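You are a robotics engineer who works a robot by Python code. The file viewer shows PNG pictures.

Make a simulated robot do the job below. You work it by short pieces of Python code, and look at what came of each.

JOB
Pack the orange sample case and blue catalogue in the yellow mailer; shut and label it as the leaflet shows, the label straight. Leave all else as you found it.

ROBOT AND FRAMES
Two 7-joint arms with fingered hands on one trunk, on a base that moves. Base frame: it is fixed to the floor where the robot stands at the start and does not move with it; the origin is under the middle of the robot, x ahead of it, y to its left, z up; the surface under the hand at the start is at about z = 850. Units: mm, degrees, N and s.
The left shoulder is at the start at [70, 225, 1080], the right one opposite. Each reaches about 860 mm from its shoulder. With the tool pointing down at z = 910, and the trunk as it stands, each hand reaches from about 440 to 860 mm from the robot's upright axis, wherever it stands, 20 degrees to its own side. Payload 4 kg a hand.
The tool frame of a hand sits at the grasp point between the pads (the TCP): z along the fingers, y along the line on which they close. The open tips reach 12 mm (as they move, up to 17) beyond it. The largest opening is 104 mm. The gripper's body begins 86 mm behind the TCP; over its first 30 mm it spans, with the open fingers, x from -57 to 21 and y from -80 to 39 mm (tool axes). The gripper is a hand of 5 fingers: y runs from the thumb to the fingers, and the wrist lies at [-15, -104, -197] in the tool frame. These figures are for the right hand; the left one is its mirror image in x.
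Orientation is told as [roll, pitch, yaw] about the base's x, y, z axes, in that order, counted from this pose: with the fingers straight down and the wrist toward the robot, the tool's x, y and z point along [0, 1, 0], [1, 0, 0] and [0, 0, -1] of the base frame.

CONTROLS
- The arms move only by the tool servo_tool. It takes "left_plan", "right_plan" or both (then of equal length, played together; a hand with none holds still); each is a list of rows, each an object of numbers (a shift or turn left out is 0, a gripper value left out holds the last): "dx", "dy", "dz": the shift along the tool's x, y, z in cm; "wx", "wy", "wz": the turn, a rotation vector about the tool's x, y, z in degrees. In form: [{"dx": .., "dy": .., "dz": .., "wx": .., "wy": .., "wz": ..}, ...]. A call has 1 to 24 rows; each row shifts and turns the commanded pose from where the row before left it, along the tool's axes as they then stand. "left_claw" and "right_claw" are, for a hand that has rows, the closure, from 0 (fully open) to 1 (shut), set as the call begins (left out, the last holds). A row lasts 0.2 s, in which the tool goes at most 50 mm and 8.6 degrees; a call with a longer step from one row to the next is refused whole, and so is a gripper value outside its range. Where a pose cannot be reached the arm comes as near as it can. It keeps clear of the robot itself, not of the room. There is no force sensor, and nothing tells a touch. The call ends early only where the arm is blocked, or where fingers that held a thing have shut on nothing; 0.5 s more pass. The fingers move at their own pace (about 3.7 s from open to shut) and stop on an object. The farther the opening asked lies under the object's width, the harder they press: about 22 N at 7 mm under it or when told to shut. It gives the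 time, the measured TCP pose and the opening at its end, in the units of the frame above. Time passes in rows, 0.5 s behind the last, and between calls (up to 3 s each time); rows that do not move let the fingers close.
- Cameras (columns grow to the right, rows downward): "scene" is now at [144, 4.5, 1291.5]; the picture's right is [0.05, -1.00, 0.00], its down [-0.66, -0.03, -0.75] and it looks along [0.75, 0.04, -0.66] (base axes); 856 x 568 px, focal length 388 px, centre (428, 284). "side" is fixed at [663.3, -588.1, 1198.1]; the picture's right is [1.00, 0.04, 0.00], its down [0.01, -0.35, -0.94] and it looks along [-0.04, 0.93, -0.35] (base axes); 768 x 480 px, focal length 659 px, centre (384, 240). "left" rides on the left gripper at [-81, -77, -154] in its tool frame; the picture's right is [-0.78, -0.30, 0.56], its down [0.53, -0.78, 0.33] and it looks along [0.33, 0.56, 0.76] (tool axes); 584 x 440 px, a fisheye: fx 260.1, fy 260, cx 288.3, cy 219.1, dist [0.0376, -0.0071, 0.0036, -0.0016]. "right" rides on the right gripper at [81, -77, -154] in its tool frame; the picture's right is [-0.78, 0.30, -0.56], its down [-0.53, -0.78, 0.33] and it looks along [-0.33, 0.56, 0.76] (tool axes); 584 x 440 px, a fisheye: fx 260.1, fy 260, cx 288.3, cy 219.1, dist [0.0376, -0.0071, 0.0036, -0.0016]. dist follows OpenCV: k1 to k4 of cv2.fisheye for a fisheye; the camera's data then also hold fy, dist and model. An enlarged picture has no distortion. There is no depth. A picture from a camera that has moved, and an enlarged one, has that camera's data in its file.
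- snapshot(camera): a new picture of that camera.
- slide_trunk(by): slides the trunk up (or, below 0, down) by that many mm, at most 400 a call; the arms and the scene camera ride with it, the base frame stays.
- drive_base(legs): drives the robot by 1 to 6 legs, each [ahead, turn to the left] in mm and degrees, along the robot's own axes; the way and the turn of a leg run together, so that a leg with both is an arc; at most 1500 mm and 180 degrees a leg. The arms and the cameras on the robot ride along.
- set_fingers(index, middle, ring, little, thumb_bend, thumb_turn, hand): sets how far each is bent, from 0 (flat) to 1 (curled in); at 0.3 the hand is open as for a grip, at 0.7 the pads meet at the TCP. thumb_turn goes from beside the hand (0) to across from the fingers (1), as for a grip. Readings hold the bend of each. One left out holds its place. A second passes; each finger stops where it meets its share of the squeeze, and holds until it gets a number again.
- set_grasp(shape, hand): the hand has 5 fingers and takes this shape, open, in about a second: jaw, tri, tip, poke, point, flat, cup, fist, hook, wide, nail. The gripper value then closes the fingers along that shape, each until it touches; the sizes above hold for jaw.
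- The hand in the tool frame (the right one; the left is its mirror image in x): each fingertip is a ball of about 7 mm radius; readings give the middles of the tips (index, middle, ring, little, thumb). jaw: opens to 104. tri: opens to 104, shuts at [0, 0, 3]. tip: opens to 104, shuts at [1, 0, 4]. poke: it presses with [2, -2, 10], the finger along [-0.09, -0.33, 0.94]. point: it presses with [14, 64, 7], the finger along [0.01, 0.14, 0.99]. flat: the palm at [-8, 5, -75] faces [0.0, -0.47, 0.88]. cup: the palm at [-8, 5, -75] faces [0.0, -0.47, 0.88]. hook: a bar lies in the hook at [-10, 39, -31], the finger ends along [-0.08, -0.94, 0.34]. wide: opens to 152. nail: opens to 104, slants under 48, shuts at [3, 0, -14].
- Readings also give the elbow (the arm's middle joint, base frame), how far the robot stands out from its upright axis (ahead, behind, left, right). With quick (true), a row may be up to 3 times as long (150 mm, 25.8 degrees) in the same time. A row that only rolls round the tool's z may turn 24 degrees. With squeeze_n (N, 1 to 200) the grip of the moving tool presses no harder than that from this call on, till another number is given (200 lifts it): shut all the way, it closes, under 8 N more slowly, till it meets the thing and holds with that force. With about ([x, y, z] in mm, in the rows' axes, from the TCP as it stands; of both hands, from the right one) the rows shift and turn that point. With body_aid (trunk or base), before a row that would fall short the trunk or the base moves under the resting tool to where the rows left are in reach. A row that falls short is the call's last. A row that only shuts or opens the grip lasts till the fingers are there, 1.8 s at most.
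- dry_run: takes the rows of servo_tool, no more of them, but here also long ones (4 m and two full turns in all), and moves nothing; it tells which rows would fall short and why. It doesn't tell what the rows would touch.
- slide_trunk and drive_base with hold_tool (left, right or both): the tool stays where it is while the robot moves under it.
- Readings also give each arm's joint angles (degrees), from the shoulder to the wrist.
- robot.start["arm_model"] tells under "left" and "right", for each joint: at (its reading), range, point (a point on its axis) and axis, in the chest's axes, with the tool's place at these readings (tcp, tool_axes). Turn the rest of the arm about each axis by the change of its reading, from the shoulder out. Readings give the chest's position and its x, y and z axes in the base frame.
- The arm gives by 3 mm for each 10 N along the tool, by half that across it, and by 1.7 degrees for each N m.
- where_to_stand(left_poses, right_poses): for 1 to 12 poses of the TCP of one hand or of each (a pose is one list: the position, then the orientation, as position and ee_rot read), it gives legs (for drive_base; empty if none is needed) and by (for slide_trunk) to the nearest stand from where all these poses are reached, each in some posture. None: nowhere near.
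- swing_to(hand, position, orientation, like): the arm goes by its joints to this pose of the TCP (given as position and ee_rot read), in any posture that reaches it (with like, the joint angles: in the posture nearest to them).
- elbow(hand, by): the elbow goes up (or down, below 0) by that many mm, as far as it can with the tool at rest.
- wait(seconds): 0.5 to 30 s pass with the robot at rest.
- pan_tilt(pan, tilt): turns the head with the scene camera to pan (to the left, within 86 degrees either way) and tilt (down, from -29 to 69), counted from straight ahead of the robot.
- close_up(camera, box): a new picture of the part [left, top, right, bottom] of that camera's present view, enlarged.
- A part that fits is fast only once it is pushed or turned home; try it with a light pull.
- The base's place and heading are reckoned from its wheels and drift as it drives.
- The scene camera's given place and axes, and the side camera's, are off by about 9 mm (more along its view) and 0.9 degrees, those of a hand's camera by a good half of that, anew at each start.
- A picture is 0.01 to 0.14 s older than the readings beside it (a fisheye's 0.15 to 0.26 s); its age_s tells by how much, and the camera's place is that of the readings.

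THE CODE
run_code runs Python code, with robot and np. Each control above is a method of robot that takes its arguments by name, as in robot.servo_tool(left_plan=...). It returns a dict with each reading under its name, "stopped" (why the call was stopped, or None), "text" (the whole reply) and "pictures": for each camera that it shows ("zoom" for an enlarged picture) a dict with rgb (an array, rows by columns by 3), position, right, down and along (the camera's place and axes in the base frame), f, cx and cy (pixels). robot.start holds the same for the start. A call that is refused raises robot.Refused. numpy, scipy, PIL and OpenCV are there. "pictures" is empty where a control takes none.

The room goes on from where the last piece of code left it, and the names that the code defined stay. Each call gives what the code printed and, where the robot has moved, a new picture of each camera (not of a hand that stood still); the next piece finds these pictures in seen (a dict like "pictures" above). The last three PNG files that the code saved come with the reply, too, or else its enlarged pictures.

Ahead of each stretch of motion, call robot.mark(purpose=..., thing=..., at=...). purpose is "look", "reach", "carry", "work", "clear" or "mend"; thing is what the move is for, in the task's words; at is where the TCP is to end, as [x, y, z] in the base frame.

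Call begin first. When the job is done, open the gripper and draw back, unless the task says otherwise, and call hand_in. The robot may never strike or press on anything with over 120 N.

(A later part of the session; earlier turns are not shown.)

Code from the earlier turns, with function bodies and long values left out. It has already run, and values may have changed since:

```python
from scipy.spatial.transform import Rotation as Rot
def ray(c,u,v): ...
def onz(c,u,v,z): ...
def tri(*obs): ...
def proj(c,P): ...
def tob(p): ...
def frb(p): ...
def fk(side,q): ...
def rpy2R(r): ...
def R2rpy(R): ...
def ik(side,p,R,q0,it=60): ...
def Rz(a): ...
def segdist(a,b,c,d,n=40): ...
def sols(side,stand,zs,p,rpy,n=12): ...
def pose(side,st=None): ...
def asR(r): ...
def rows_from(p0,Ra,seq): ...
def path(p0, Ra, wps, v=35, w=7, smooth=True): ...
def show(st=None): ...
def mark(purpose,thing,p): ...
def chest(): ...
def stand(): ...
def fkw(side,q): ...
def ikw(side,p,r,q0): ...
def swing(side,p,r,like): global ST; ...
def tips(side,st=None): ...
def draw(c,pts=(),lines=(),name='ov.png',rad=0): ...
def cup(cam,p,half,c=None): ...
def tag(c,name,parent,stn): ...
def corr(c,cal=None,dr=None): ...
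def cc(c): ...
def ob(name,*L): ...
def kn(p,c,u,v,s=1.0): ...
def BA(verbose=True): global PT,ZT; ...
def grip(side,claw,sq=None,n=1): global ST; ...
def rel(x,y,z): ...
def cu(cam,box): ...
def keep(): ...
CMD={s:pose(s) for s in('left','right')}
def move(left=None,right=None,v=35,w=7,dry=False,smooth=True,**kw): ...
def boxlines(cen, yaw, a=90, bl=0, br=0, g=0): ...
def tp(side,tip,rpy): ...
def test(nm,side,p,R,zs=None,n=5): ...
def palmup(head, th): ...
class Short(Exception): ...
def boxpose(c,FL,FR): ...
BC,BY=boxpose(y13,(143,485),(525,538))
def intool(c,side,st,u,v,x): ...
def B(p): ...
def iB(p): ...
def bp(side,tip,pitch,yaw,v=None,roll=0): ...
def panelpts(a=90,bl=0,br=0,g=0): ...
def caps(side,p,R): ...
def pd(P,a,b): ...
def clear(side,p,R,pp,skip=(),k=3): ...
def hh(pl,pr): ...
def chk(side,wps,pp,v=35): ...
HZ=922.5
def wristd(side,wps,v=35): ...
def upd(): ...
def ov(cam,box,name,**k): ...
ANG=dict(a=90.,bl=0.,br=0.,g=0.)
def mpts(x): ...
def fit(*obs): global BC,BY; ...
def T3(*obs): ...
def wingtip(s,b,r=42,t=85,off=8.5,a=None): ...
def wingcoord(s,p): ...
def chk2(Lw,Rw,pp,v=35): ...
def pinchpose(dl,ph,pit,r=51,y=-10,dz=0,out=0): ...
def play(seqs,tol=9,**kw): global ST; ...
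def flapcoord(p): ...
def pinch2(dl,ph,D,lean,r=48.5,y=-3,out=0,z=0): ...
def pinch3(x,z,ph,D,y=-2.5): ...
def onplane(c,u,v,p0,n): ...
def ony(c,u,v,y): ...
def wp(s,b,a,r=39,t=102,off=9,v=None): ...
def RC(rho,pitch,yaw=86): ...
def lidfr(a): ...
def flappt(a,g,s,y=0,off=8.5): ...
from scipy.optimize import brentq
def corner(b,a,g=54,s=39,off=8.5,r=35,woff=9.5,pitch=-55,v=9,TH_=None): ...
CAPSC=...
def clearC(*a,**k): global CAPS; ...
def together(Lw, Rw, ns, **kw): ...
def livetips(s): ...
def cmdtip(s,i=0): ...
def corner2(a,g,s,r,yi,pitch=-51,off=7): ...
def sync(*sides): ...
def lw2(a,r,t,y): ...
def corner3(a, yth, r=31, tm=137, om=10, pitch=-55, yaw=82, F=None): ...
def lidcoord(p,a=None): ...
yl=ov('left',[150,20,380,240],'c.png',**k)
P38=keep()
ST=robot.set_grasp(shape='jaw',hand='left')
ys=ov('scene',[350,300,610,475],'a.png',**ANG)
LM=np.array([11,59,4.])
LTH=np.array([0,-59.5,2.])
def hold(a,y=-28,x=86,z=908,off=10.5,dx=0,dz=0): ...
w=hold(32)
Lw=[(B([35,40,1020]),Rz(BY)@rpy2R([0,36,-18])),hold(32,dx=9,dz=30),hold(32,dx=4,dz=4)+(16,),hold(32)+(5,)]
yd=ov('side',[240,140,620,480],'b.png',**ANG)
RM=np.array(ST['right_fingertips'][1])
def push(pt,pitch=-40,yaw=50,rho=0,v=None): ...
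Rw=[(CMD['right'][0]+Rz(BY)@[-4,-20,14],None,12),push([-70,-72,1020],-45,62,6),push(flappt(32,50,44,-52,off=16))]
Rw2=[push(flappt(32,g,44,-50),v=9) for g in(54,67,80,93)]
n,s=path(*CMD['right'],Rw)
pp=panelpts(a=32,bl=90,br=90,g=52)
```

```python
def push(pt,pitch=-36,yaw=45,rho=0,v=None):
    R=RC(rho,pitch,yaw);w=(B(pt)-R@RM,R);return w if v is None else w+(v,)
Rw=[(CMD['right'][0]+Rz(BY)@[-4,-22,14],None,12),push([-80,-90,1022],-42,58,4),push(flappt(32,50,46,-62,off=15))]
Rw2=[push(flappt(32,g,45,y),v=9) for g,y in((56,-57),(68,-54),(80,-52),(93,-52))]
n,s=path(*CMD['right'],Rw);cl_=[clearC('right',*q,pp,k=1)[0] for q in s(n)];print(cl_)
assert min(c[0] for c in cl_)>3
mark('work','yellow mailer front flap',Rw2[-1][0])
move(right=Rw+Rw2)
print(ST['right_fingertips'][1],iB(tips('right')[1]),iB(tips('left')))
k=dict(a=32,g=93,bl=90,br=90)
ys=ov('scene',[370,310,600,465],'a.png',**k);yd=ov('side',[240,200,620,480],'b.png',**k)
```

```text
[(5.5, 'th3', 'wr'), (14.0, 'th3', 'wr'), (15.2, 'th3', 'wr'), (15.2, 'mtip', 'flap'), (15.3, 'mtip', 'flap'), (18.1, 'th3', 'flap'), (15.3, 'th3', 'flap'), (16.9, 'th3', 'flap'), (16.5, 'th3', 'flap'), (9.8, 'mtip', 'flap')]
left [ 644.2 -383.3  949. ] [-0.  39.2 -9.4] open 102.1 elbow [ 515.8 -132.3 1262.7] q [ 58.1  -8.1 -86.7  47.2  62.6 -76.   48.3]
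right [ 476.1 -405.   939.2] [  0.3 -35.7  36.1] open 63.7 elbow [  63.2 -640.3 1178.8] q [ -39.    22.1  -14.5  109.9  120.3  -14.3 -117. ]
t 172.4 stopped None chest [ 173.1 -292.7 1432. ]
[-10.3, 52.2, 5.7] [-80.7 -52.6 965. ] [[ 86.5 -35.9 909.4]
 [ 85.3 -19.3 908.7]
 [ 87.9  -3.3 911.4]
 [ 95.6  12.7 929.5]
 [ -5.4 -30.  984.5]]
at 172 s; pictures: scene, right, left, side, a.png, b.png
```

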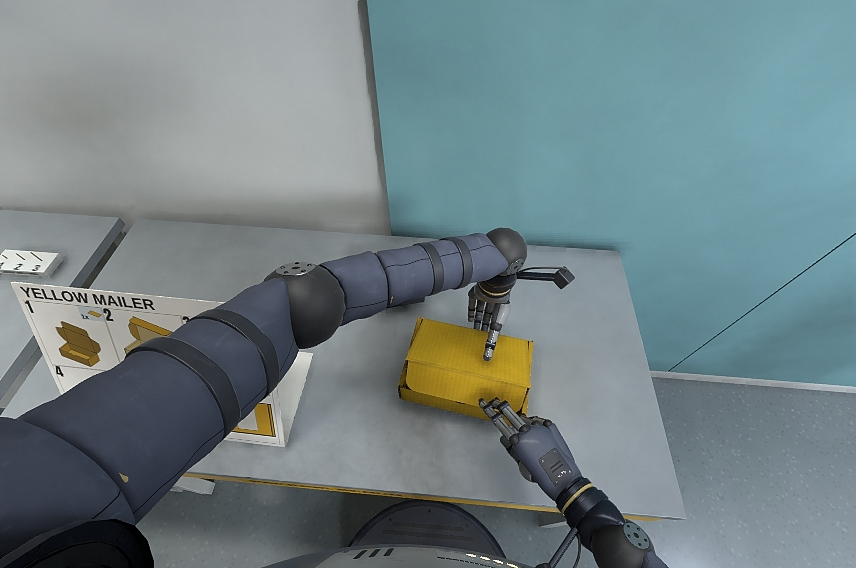

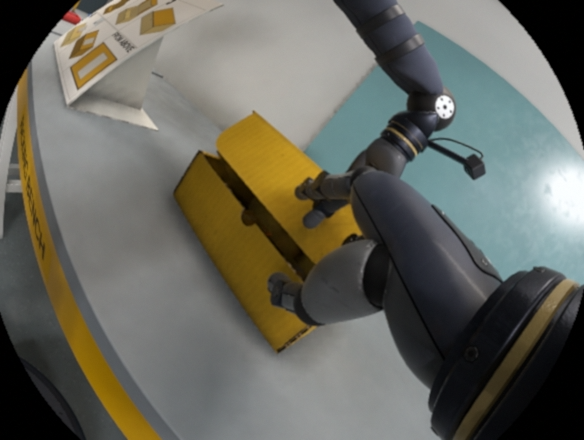

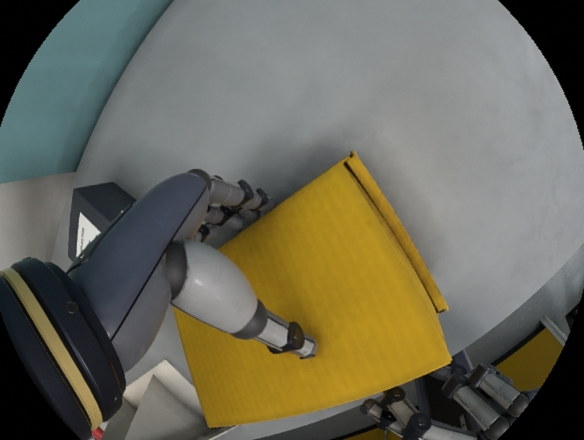

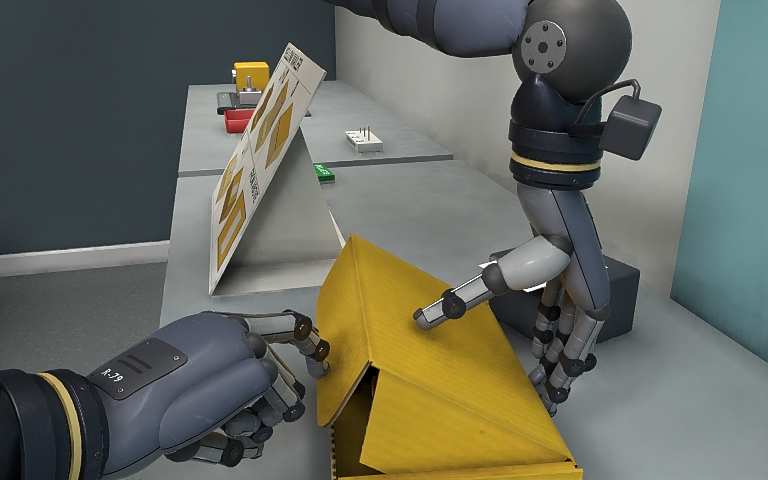

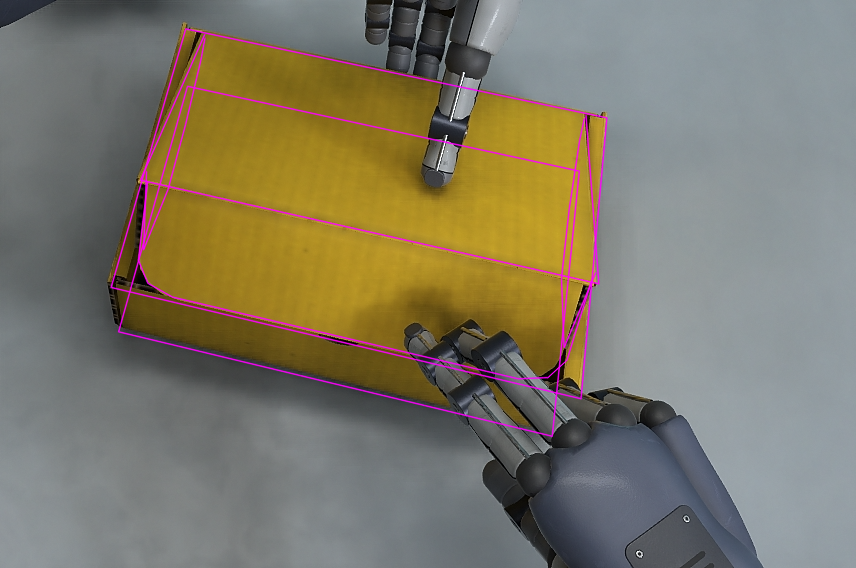

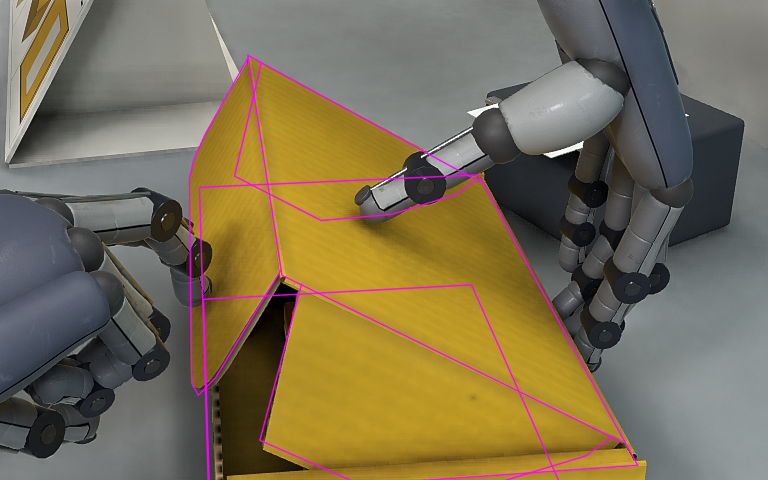

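```python
P41=keep();BC_h,BY_h=BC.copy(),BY
ANG.update(a=32,g=93,bl=88,br=88)
fit((ys,dict(FL=(107,282),BL=(184,23),BR=(606,113),lidL=(138,181),lidR=(597,285),fL=(172,297))),(yd,dict(BR=(645,462),lidL=(249,57),lidR=(283,277),wRt=(264,449))),(P41['side'],dict(FR=(332,478))))
print(flapcoord(tips('right')[1]),lidcoord(tips('left')[4]),iB(tips('left')[1]))
def holdrot(dp):
    # turn the left hand about its middle fingertip so that the thumb goes down
    p,R=HOLD0;c=p+R@LM;Q=Rot.from_rotvec(Rz(BY)@[0,np.radians(-dp),0]).as_matrix();return c+Q@(p-c),Q@R
HOLD0=CMD['left'];off0=lidcoord(HOLD0[0]+HOLD0[1]@LTH)[1]
def holda(a): return holdrot(brentq(lambda d:lidcoord(holdrot(d)[0]+holdrot(d)[1]@LTH,a)[1]-off0,-10,50))
together([holda(ANG['a']-.5),holda(30),holda(28)],[push(flappt(ANG['a']-.5,101,43,-52)),push(flappt(30,107,42,-52)),push(flappt(28,108,42,-52))],[2,1,1])
print(iB(tips('right')[1]),iB(tips('left')[[1,4]]))
k=dict(a=28,g=108,bl=90,br=90)
ys=cu('scene',[385,365,545,440]);yd=cu('side',[270,330,450,480])
```

```text
box [ 609.5 -346.3] -9.03 {'a': 30.9, 'bl': 88.0, 'br': 87.3, 'g': 91.6}
[('FL', 1.4), ('BL', 0.8), ('BR', 0.7), ('lidL', 0.7), ('lidR', 1.4), ('fL', 1.0), ('BR', 1.0), ('lidL', 0.8), ('lidR', 0.9), ('wRt', 0.7), ('FR', 5.2)]
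[ 44.8 -53.7  10.6] [103.7 -10.3 -31.1] [ 82.9 -20.4 908.7]
left [ 642.5 -382.5  948.3] [ 0.1 36.6 -9.3] open 103.3 elbow [ 518.8 -122.  1257. ] q [ 57.8  -6.2 -87.6  51.7  60.4 -74.9  51.6]
right [ 487.  -405.6  924.3] [  0.2 -35.7  36.1] open 63.9 elbow [  77.6 -633.1 1171.2] q [ -36.3   21.4  -14.8  106.3  122.   -15.4 -118.7]
t 173.7 stopped None chest [ 173.3 -292.5 1432.1]
[-76.  -53.8 947.4] [[ 85.1 -19.5 910.2]
 [-11.5 -29.6 982.9]]
at 175 s; pictures: scene, right, side, 303_zoom.png, 304_zoom.png
```

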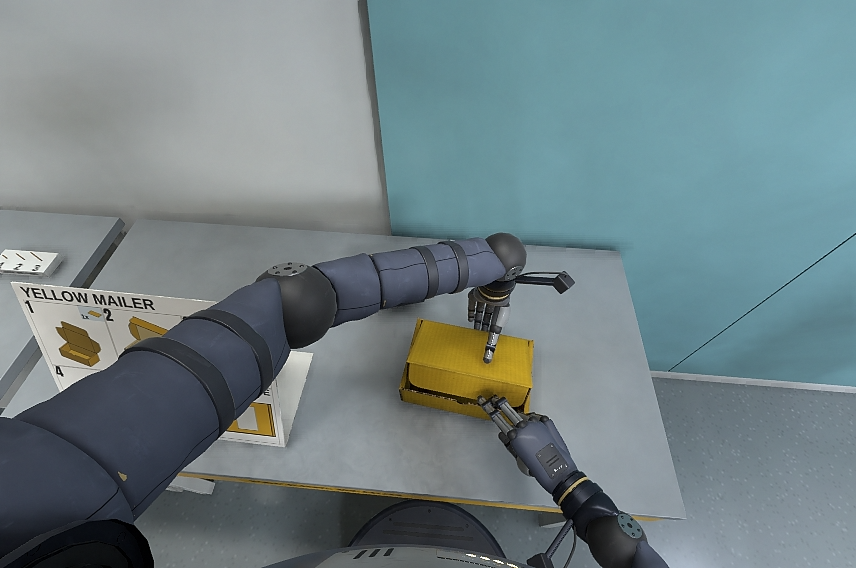

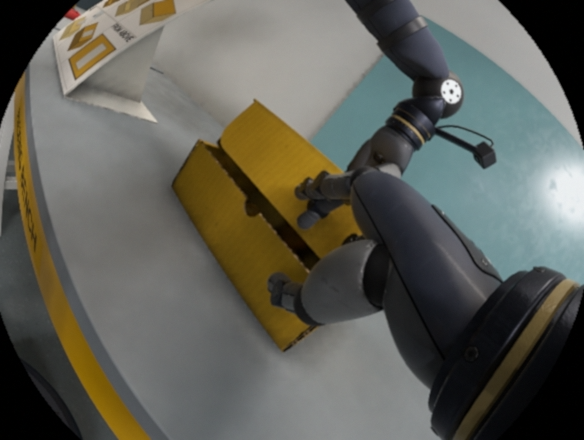

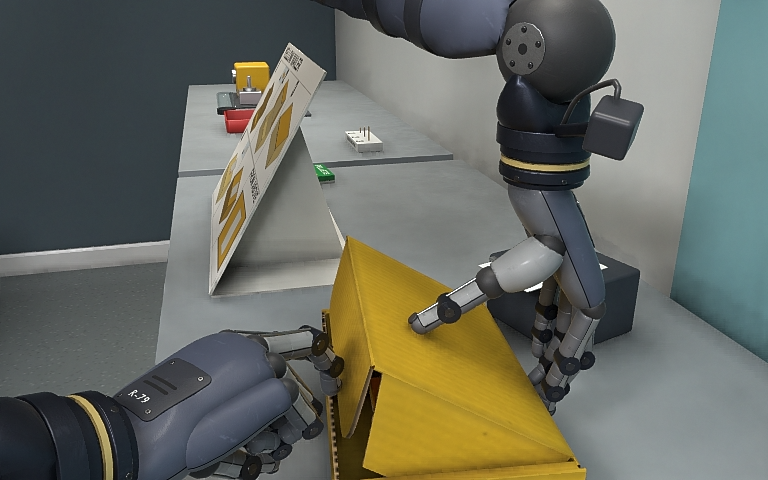

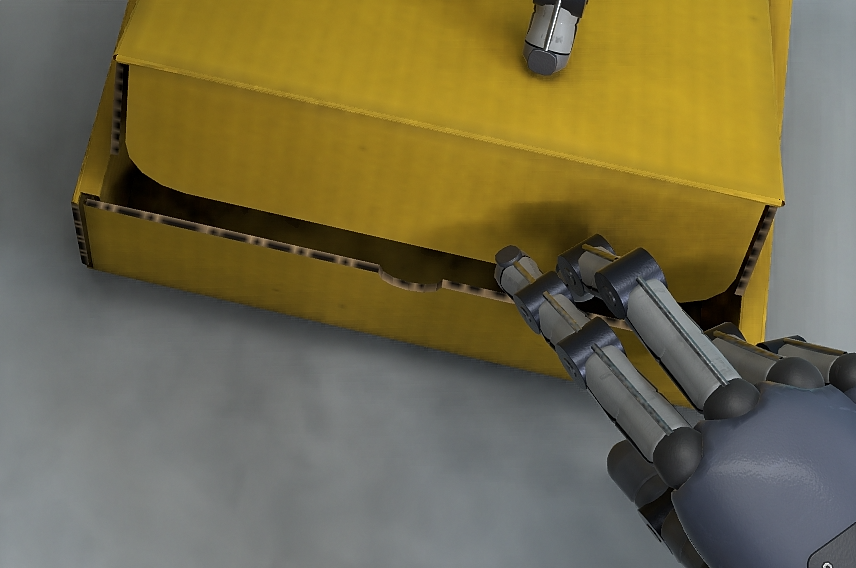

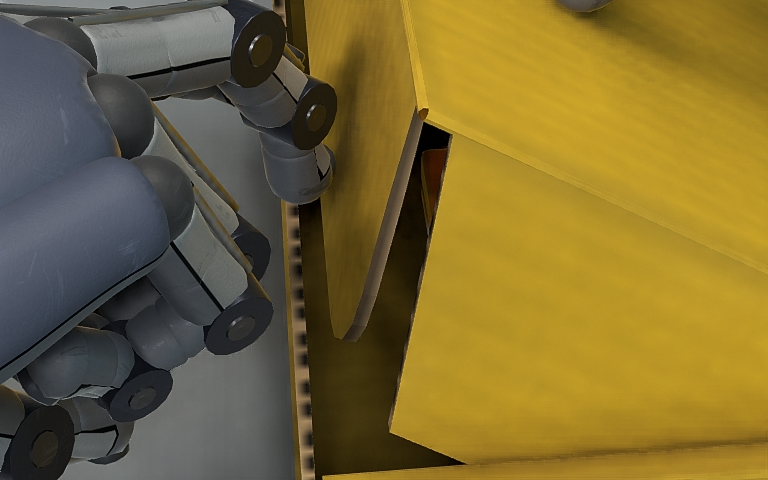

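```python
mark('work','yellow mailer lid',holda(15)[0])
together([holda(24),holda(19),holda(14)],[push([-75.5,-52,941]),push([-77,-52,938]),push([-82,-52,937])],[2,1,2])
print(iB(tips('right')[1]),iB(tips('left')[[1,4]]),ST['left_fingertips'][4])
ys=cu('scene',[385,345,545,440]);yd=cu('side',[270,280,600,480])
```

```text
left [ 637.8 -383.4  945. ] [-0.7 25.7 -9.6] open 101.6 elbow [ 518.3  -83.2 1250.6] q [ 56.6  -0.1 -91.1  66.9  48.8 -71.   64.3]
right [ 474.3 -403.   908.3] [  0.3 -35.5  36.4] open 63.9 elbow [  69.1 -613.5 1167.9] q [ -37.3   17.4  -12.5  102.9  122.   -19.9 -122.4]
t 176.6 stopped None chest [ 174.2 -292.1 1430.9]
left cmd [ 635.8 -381.4  937.3] was [ 636.1 -380.   936.1] meas [ 637.8 -383.4  945. ]
right cmd [ 476.  -403.4  909.1] was [ 477.2 -402.8  909.3] meas [ 474.3 -403.   908.3]
Traceback (most recent call last):
  File "code100", line 2, in <module>
    together([holda(24),holda(19),holda(14)],[push([-75.5,-52,941]),push([-77,-52,938]),push([-82,-52,937])],[2,1,2])
    ~~~~~~~~^^^^^^^^^^^^^^^^^^^^^^^^^^^^^^^^^^^^^^^^^^^^^^^^^^^^^^^^^^^^^^^^^^^^^^^^^^^^^^^^^^^^^^^^^^^^^^^^^^^^^^^^^
  File "code83", line 11, in together
    play(seq,**kw)
    ~~~~^^^^^^^^^^
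  File "code65", line 14, in play
    show();sync(*seqs);raise Short(str((ST['stopped'],err)))
                       ^^^^^^^^^^^^^^^^^^^^^^^^^^^^^^^^^^^^^
Short: (None, {'left': array([ 1.7, -3.4,  8.9]), 'right': array([-2.9, -0.2, -1. ])})
at 177 s; pictures: scene, right, left, side
```

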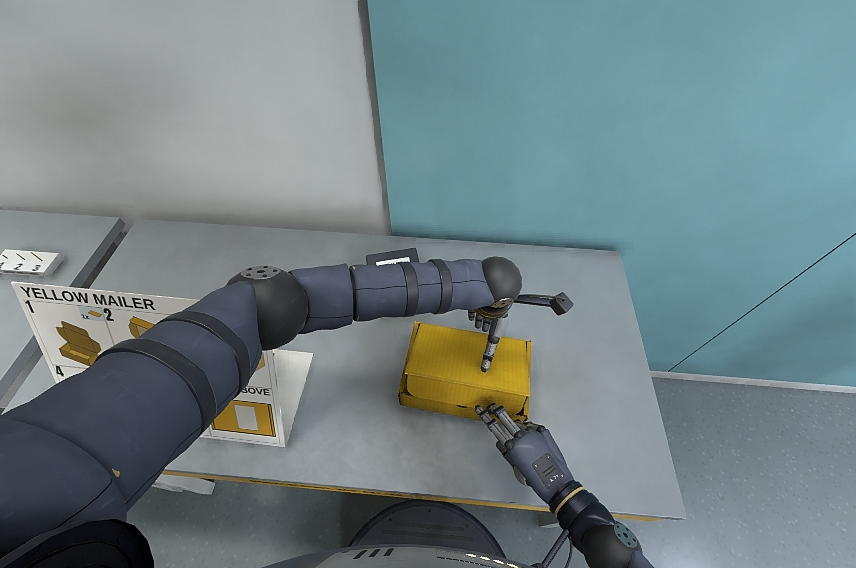

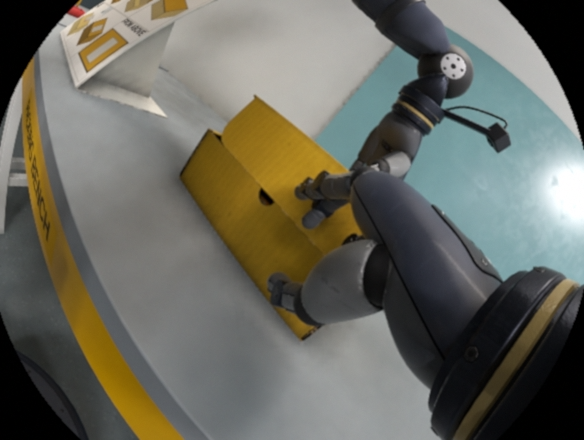

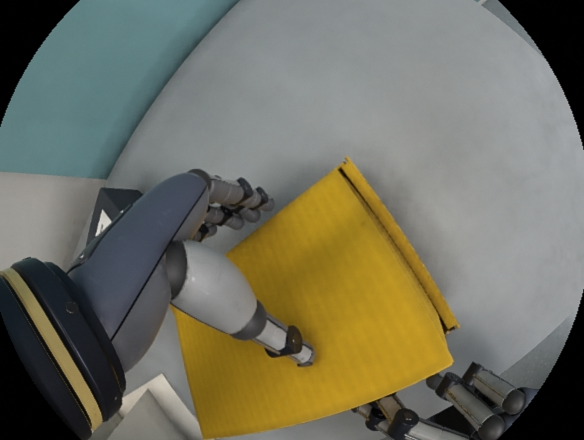

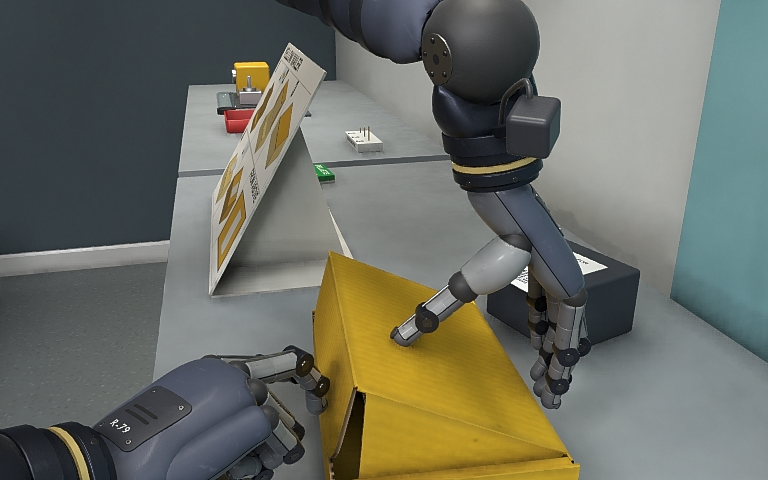

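```python
P42=keep()
print(iB(tips('right')[1]),iB(tips('left')[[1,4]]),ST['left_fingertips'][4])
ys=cu('scene',[390,360,540,435]);yd=cu('side',[290,370,420,480]);yr=cu('right',[190,110,350,270])
```

```text
[-85.5 -54.6 937.5] [[ 85.2 -21.6 915.5]
 [-23.  -30.5 972.1]] [1.1, -62.9, 0.2]
at 177 s; pictures: 311_zoom.png, 312_zoom.png, 313_zoom.png
```

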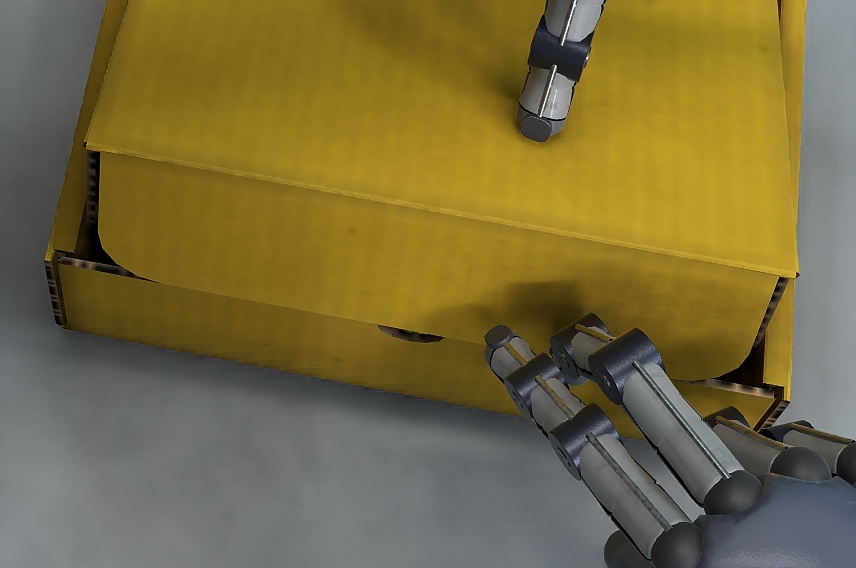

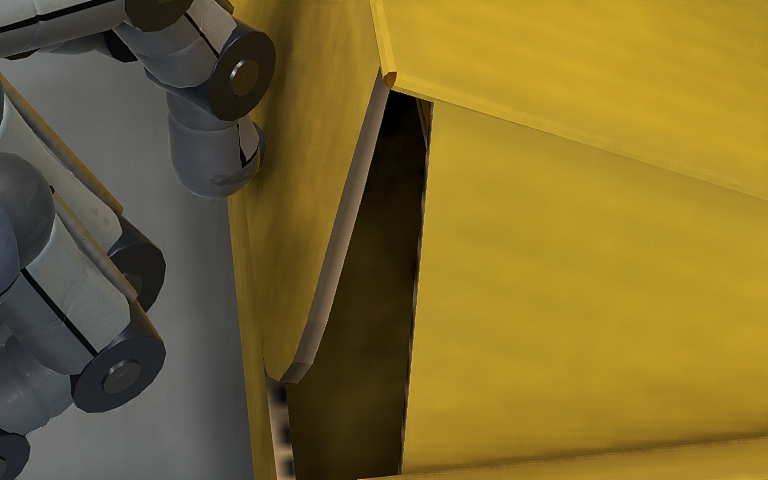

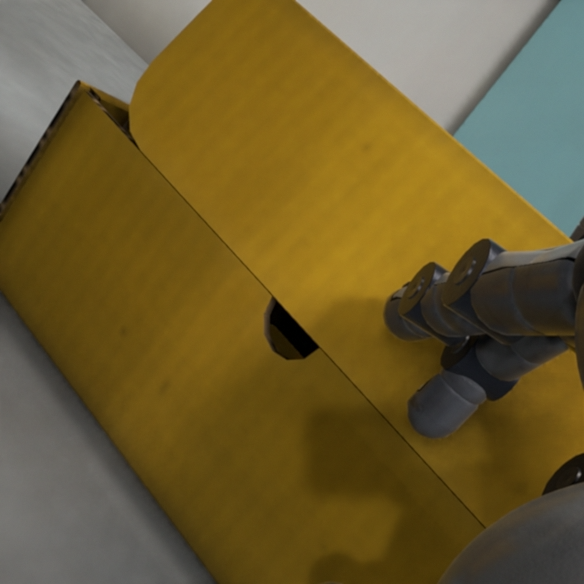

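```python
pl=pose('left')[0]+[-1,1,1.5]
mark('mend','yellow mailer front flap',push([-73.5,-53,939])[0])
together([(pl,CMD['left'][1]),(pl,CMD['left'][1])],[push([-82,-53,938]),push([-73.5,-53,939])],[2,2])
print(iB(tips('right')[1]),iB(tips('left')[[1,4]]),ST['left_fingertips'][4])
ys=cu('scene',[390,360,540,435]);yd=cu('side',[290,370,420,480])
```

```text
left [ 637.5 -382.6  948.3] [-0.7 24.8 -9.6] open 95.3 elbow [ 518.7  -81.1 1250.4] q [ 56.8   0.6 -91.2  68.8  47.7 -71.4  65.6]
right [ 484.6 -405.1  911.1] [  0.4 -35.5  36.1] open 63.9 elbow [  75.1 -620.2 1164.7] q [ -35.9   18.7  -13.4  103.2  121.5  -18.3 -120.2]
t 177.9 stopped None chest [ 175.  -293.5 1430.3]
[-71.7 -54.5 940.1] [[ 86.1 -21.3 919.4]
 [-16.9 -33.  968.2]] [-2.0, -54.0, 3.1]
at 179 s; pictures: scene, right, left, side, 316_zoom.png, 317_zoom.png
```

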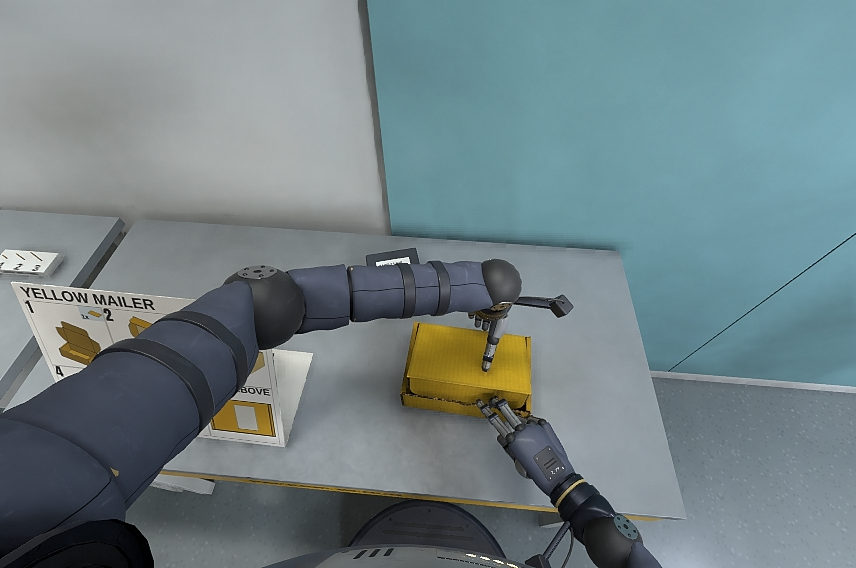

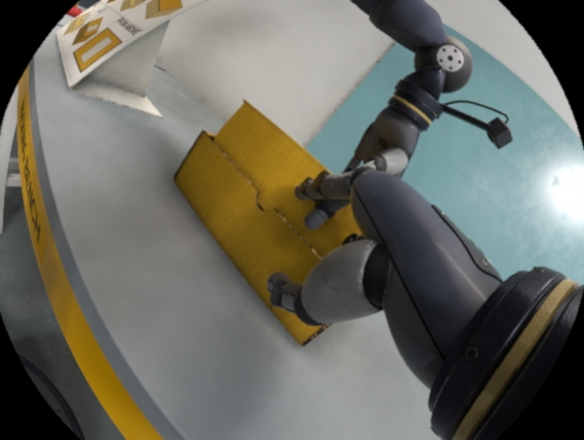

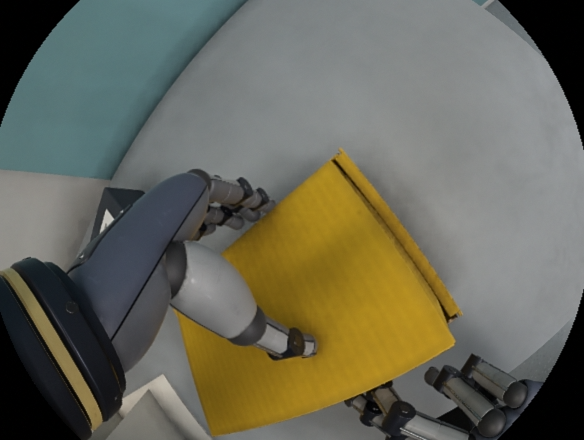

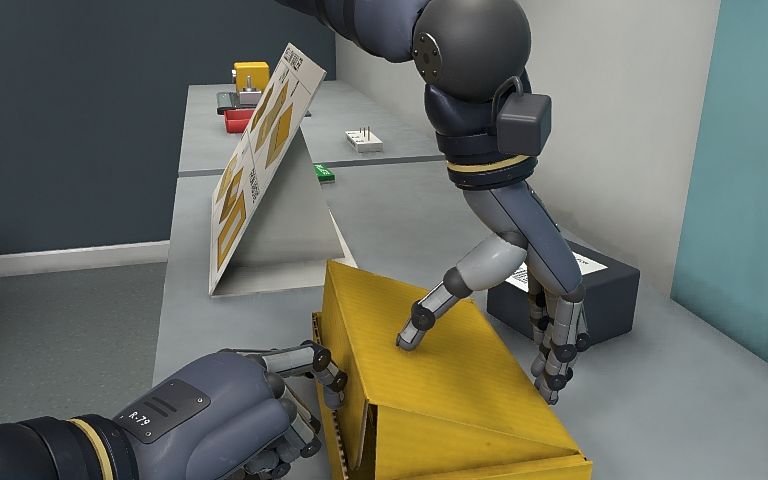

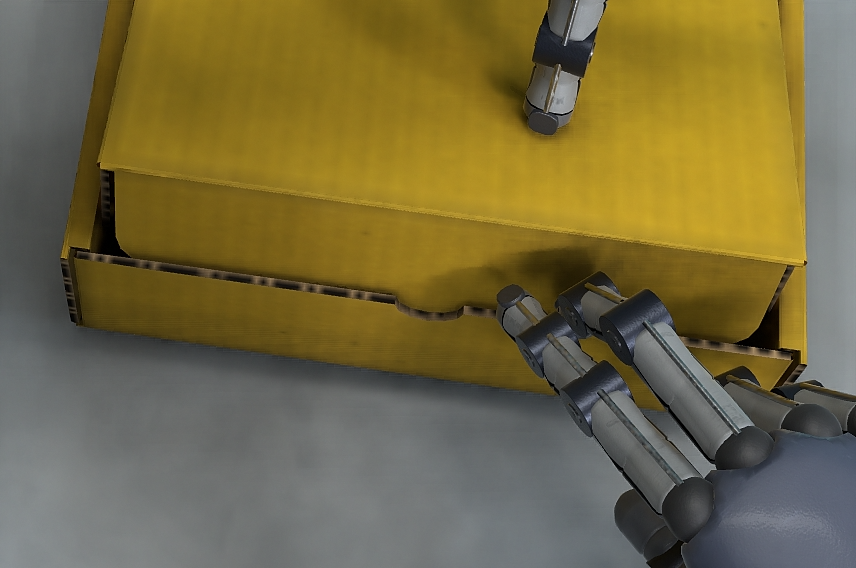

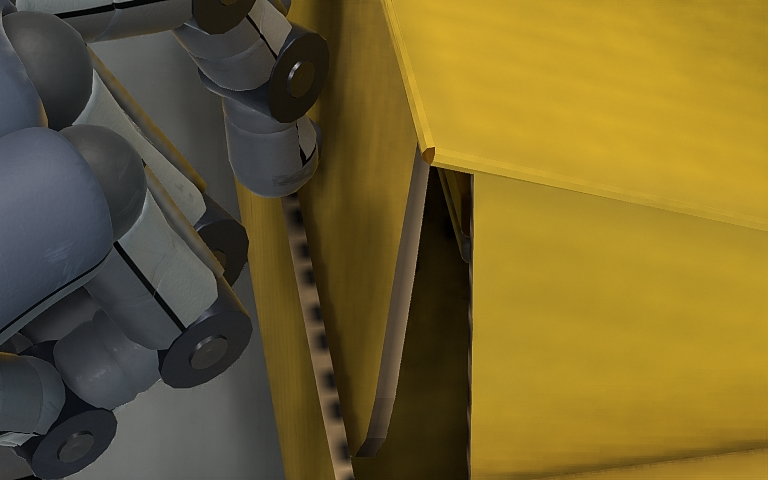

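```python
show()
from PIL import Image
s=robot.snapshot(camera='scene'); Image.fromarray(s['pictures']['scene']['rgb']).save('s.png')
s2=robot.snapshot(camera='side'); Image.fromarray(s2['pictures']['side']['rgb']).save('s2.png')
s3=robot.snapshot(camera='right'); Image.fromarray(s3['pictures']['right']['rgb']).save('s3.png')
```

```text
left [ 637.5 -382.6  948.3] [-0.7 24.8 -9.6] open 95.3 elbow [ 518.7  -81.1 1250.4] q [ 56.8   0.6 -91.2  68.8  47.7 -71.4  65.6]
right [ 484.6 -405.1  911.1] [  0.4 -35.5  36.1] open 63.9 elbow [  75.1 -620.2 1164.7] q [ -35.9   18.7  -13.4  103.2  121.5  -18.3 -120.2]
t 177.9 stopped None chest [ 175.  -293.5 1430.3]
at 183 s; pictures: s.png, s2.png, s3.png
```

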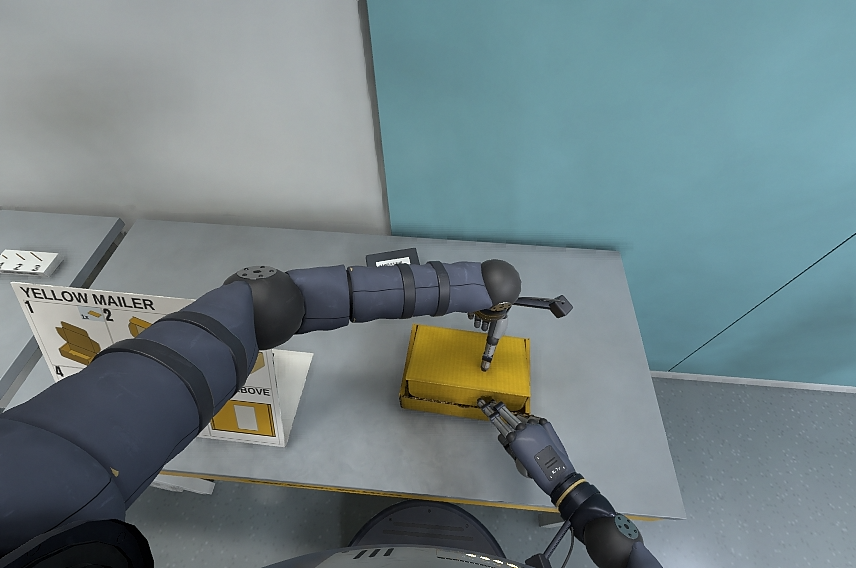

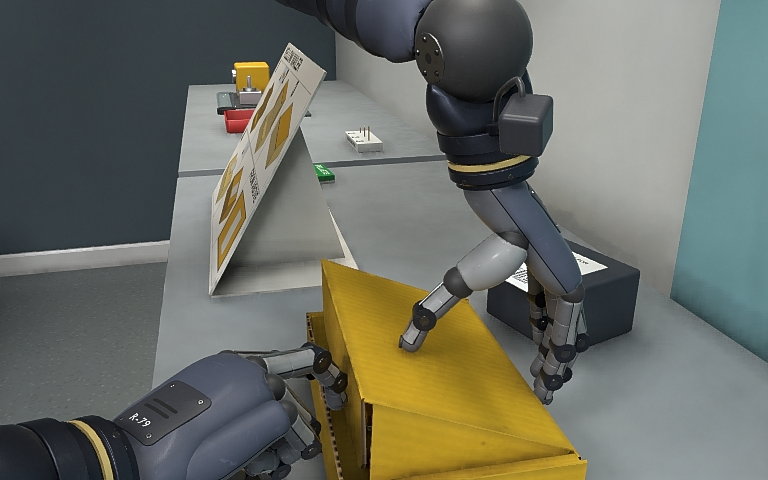

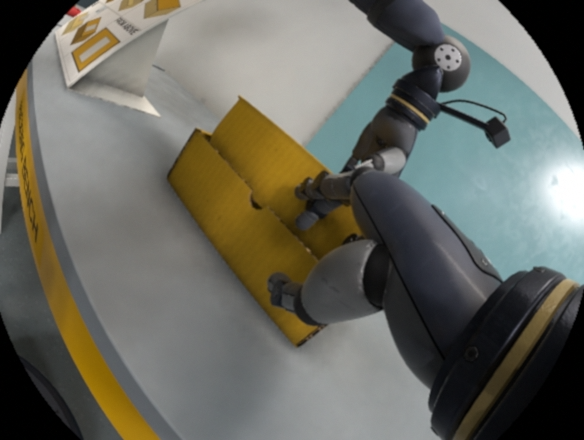

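```python
z1=cu('scene',[390,310,550,430]); Image.fromarray(z1['rgb']).save('a.png')
z2=cu('side',[290,240,610,480]); Image.fromarray(z2['rgb']).save('b.png')
z3=cu('right',[150,80,400,360]); Image.fromarray(z3['rgb']).save('c.png')
print(z1['rgb'].shape,z2['rgb'].shape,z3['rgb'].shape)
print(ANG,BC,BY,LM,LTH,RM)
print(tips('left'),tips('right'))
```

```text
(568, 856, 3) (480, 768, 3) (584, 584, 3)
{'a': 30.86284126455211, 'bl': 88.0, 'br': 87.34238115449688, 'g': 91.60906117923426} [ 609.5 -346.3] -9.025764616962602 [11. 59.  4.] [  0.  -59.5   2. ] [-10.8  53.1   4.3]
[[ 689.4 -397.3  921.4]
 [ 691.2 -380.9  919.4]
 [ 694.4 -364.9  922.8]
 [ 702.9 -349.8  941. ]
 [ 587.6 -376.2  968.2]] [[ 525.3 -367.3  951.7]
 [ 530.2 -388.9  940.1]
 [ 469.4 -447.8  951.9]
 [ 471.3 -459.1  956.8]
 [ 479.8 -410.6  904. ]]
at 186 s; pictures: a.png, b.png, c.png
```

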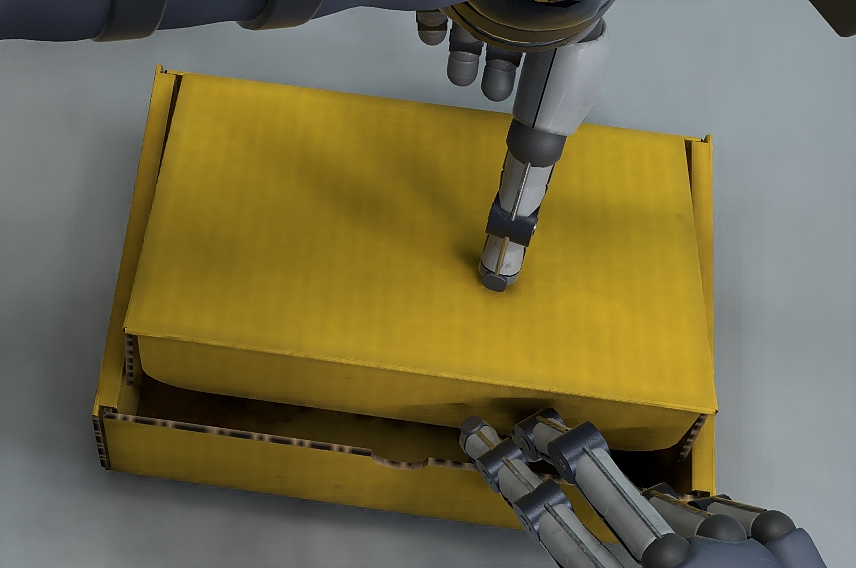

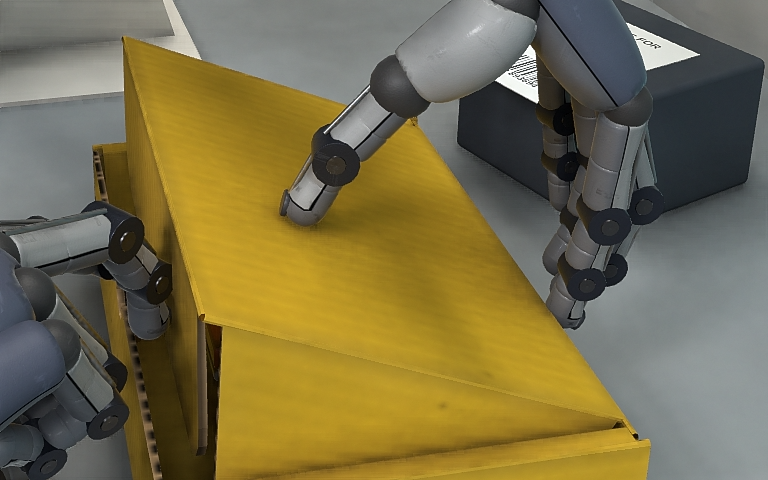

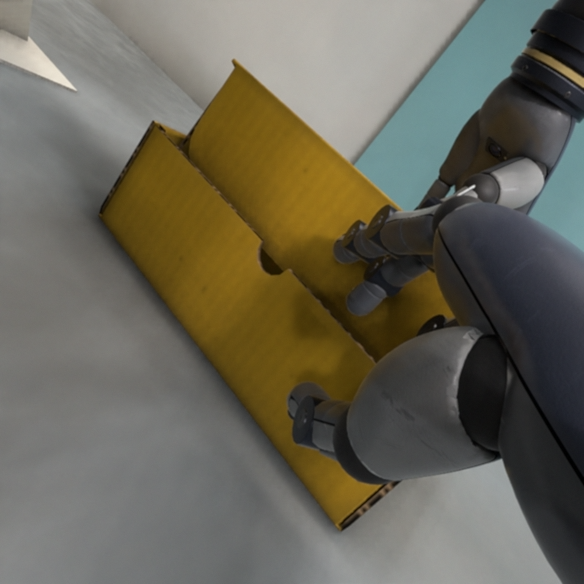

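```python
fit((z1,dict(FL=(93,415),BL=(157,66),BR=(712,135),lidL=(124,329),lidR=(717,412))),(z2,dict(FL=(93,146),BR=(650,440),lidL=(124,38),lidR=(204,317))),(z3,dict(FL=(152,122),lidL=(234,60))))
print(iB(tips('left')),iB(tips('right')))
print(lidcoord(tips('left')[4]))
print(CMD['left'][0],R2rpy(CMD['left'][1]),CMD['right'][0],R2rpy(CMD['right'][1]))
for a in (20,15,10,5,0,-2):
    p,R=hold(a,y=-31);print(a,p,R2rpy(R),iB(p+R@LTH),iB(p+R@LM))
```

```text
box [ 601.7 -345.2] -3.51 {'a': 22.2, 'bl': 88.0, 'br': 87.3, 'g': 91.6}
[('FL', 0.7), ('BL', 0.6), ('BR', 1.2), ('lidL', 0.7), ('lidR', 1.6), ('FL', 0.4), ('BR', 1.4), ('lidL', 0.3), ('lidR', 0.1), ('FL', 0.2), ('lidL', 0.8)]
[[ 90.7 -46.6 921.4]
 [ 91.5 -30.1 919.4]
 [ 93.7 -14.  922.8]
 [101.3   1.6 941. ]
 [-12.2 -31.8 968.2]] [[ -75.   -26.7  951.7]
 [ -68.8  -48.   940.1]
 [-125.8 -110.6  951.9]
 [-123.2 -121.7  956.8]
 [-117.7  -72.7  904. ]]
[ 98.9  -8.9 -31.8]
[ 636.8 -382.4  946.5] [-0.  24.5 -9. ] [ 485.4 -405.1  911.3] [  0. -36.  36.]
20 [ 636.1 -378.4  940.2] [ 0.  29.1 -3.5] [-16.6 -31.  967.4] [ 86. -20. 908.]
15 [ 633.8 -378.2  936.3] [ 0.  24.7 -3.5] [-20.8 -31.  959.3] [ 86. -20. 908.]
10 [ 631.8 -378.1  932.2] [-0.  20.2 -3.5] [-24.5 -31.  950.9] [ 86. -20. 908.]
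5 [ 630.1 -378.   927.9] [ 0.  15.8 -3.5] [-27.5 -31.  942.1] [ 86. -20. 908.]
0 [ 628.7 -377.9  923.4] [ 0.  11.2 -3.5] [-29.9 -31.  933. ] [ 86. -20. 908.]
-2 [ 628.2 -377.9  921.6] [ 0.   9.4 -3.5] [-30.6 -31.  929.3] [ 86. -20. 908.]
at 186 s; pictures: none, as the robot has not moved
```

```python
Lw=[hold(17,y=-31,x=88,z=913),hold(11,y=-31,x=87,z=909),hold(4,y=-31,x=87,z=908)]
pr,Rr=CMD['right']
Rw=[(pr+[-2,0,0],Rr),(pr+[-26,-4,4],Rr),(pr+[-48,-14,20],Rr)]
mark('work','lid of the yellow mailer',Lw[-1][0])
together(Lw,Rw,[3,4,5])
print(iB(tips('left')))
z1=cu('scene',[390,310,550,430]); Image.fromarray(z1['rgb']).save('a.png')
z2=cu('side',[290,240,610,480]); Image.fromarray(z2['rgb']).save('b.png')
```

```text
left [ 631.1 -377.7  929.2] [-0.2 14.7 -4. ] open 91.7 elbow [ 508.5  -68.3 1235. ] q [ 54.3   3.  -96.2  76.1  33.4 -70.5  82.1]
right [ 438.5 -419.7  932.4] [  0.4 -35.3  36. ] open 60.6 elbow [  35.1 -619.1 1201.5] q [ -45.8   18.4   -8.8  109.6  123.5  -21.3 -124. ]
t 189.9 stopped None chest [ 172.4 -292.6 1430.8]
[[ 79.4 -37.8 911.1]
 [ 87.1 -20.  910.4]
 [ 88.3  -4.1 913.7]
 [ 91.1  11.9 932.7]
 [-23.8 -31.3 942.7]]
at 192 s; pictures: scene, right, left, side, a.png, b.png
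```

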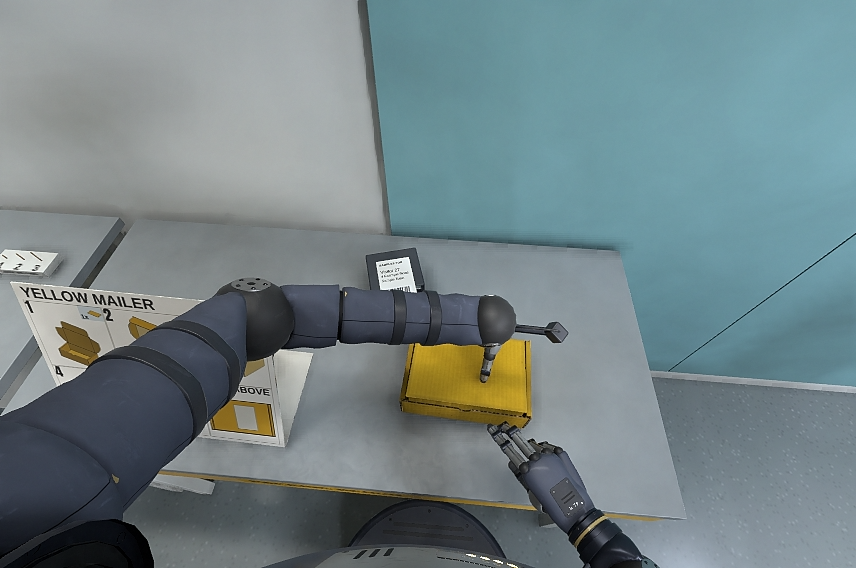

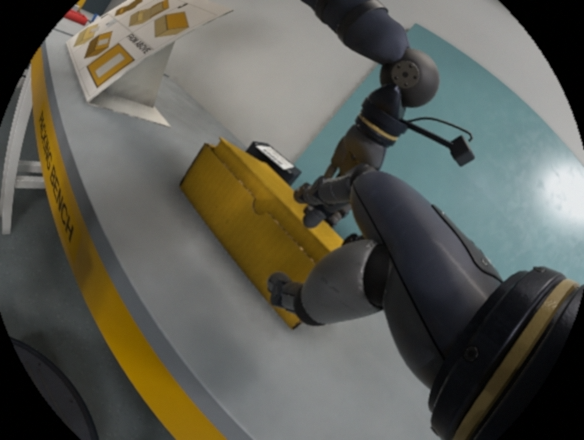

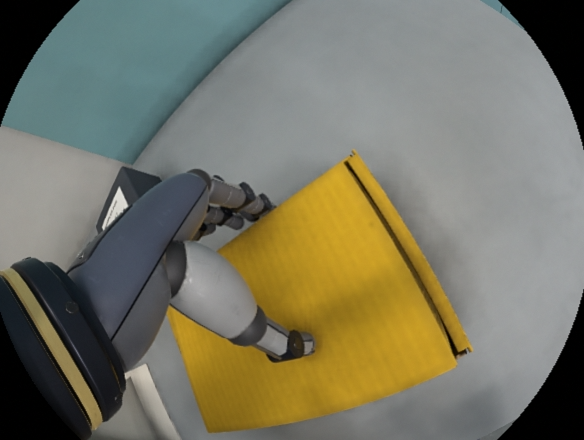

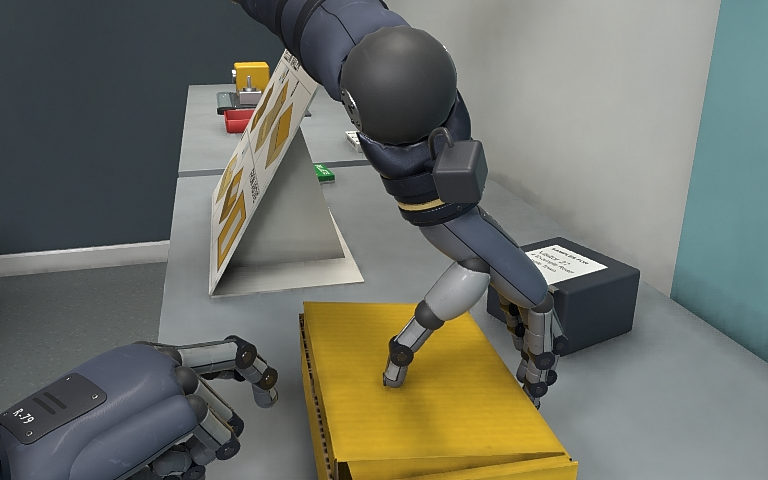

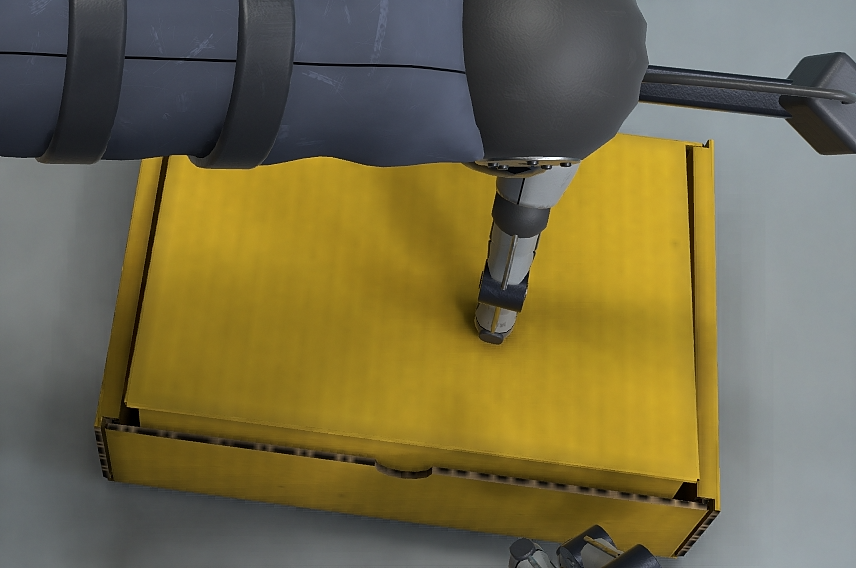

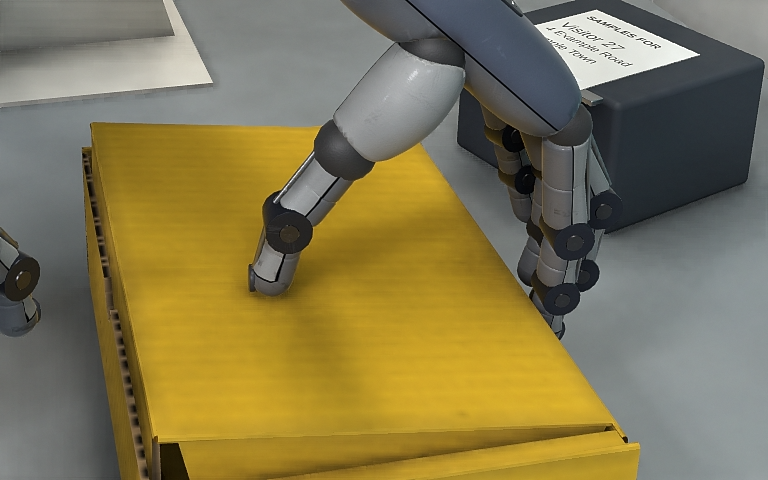

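```python
fit((z1,dict(FL=(95,428),FR=(720,511),BR=(714,141),lidL=(125,403),lidR=(698,480))),(z2,dict(FL=(82,148),BR=(639,444),lidL=(91,124),lidR=(156,437))))
p,R=CMD['left'];w=hold(-3,y=-31,x=89,z=906);print(w[0],R2rpy(w[1]))
mark('work','lid of the yellow mailer',w[0])
together([w],None,[6])
print(iB(tips('left')))
z1=cu('scene',[390,320,550,440]); Image.fromarray(z1['rgb']).save('a.png')
z2=cu('side',[290,240,610,480]); Image.fromarray(z2['rgb']).save('b.png')
z3=cu('right',[160,110,380,340]); Image.fromarray(z3['rgb']).save('c.png')
```

```text
box [ 597.3 -346.2] -3.17 {'a': 6.6, 'bl': 88.0, 'br': 87.3, 'g': 91.6}
[('FL', 0.7), ('FR', 0.8), ('BR', 1.5), ('lidL', 0.5), ('lidR', 0.3), ('FL', 0.6), ('BR', 1.0), ('lidL', 1.3), ('lidR', 1.3)]
[ 627.  -378.8  919.7] [ 0.   9.5 -3.2]
left [ 628.1 -378.4  920.1] [ 0.   9.7 -3.5] open 91.6 elbow [ 501.   -69.4 1227.6] q [ 52.7   3.1 -98.3  78.1  26.  -71.   87.5]
right [ 438.5 -419.7  932.4] [  0.4 -35.3  36. ] open 61.7 elbow [  35.1 -619.1 1201.5] q [ -45.9   18.4   -8.7  109.6  123.5  -21.4 -124.1]
t 194.6 stopped None chest [ 172.4 -292.5 1430.8]
[[ 82.2 -37.5 906.2]
 [ 89.9 -19.7 906.3]
 [ 90.8  -3.8 909.7]
 [ 91.8  12.2 928.9]
 [-22.4 -31.  928.6]]
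at 197 s; pictures: scene, left, side, a.png, b.png, c.png
```

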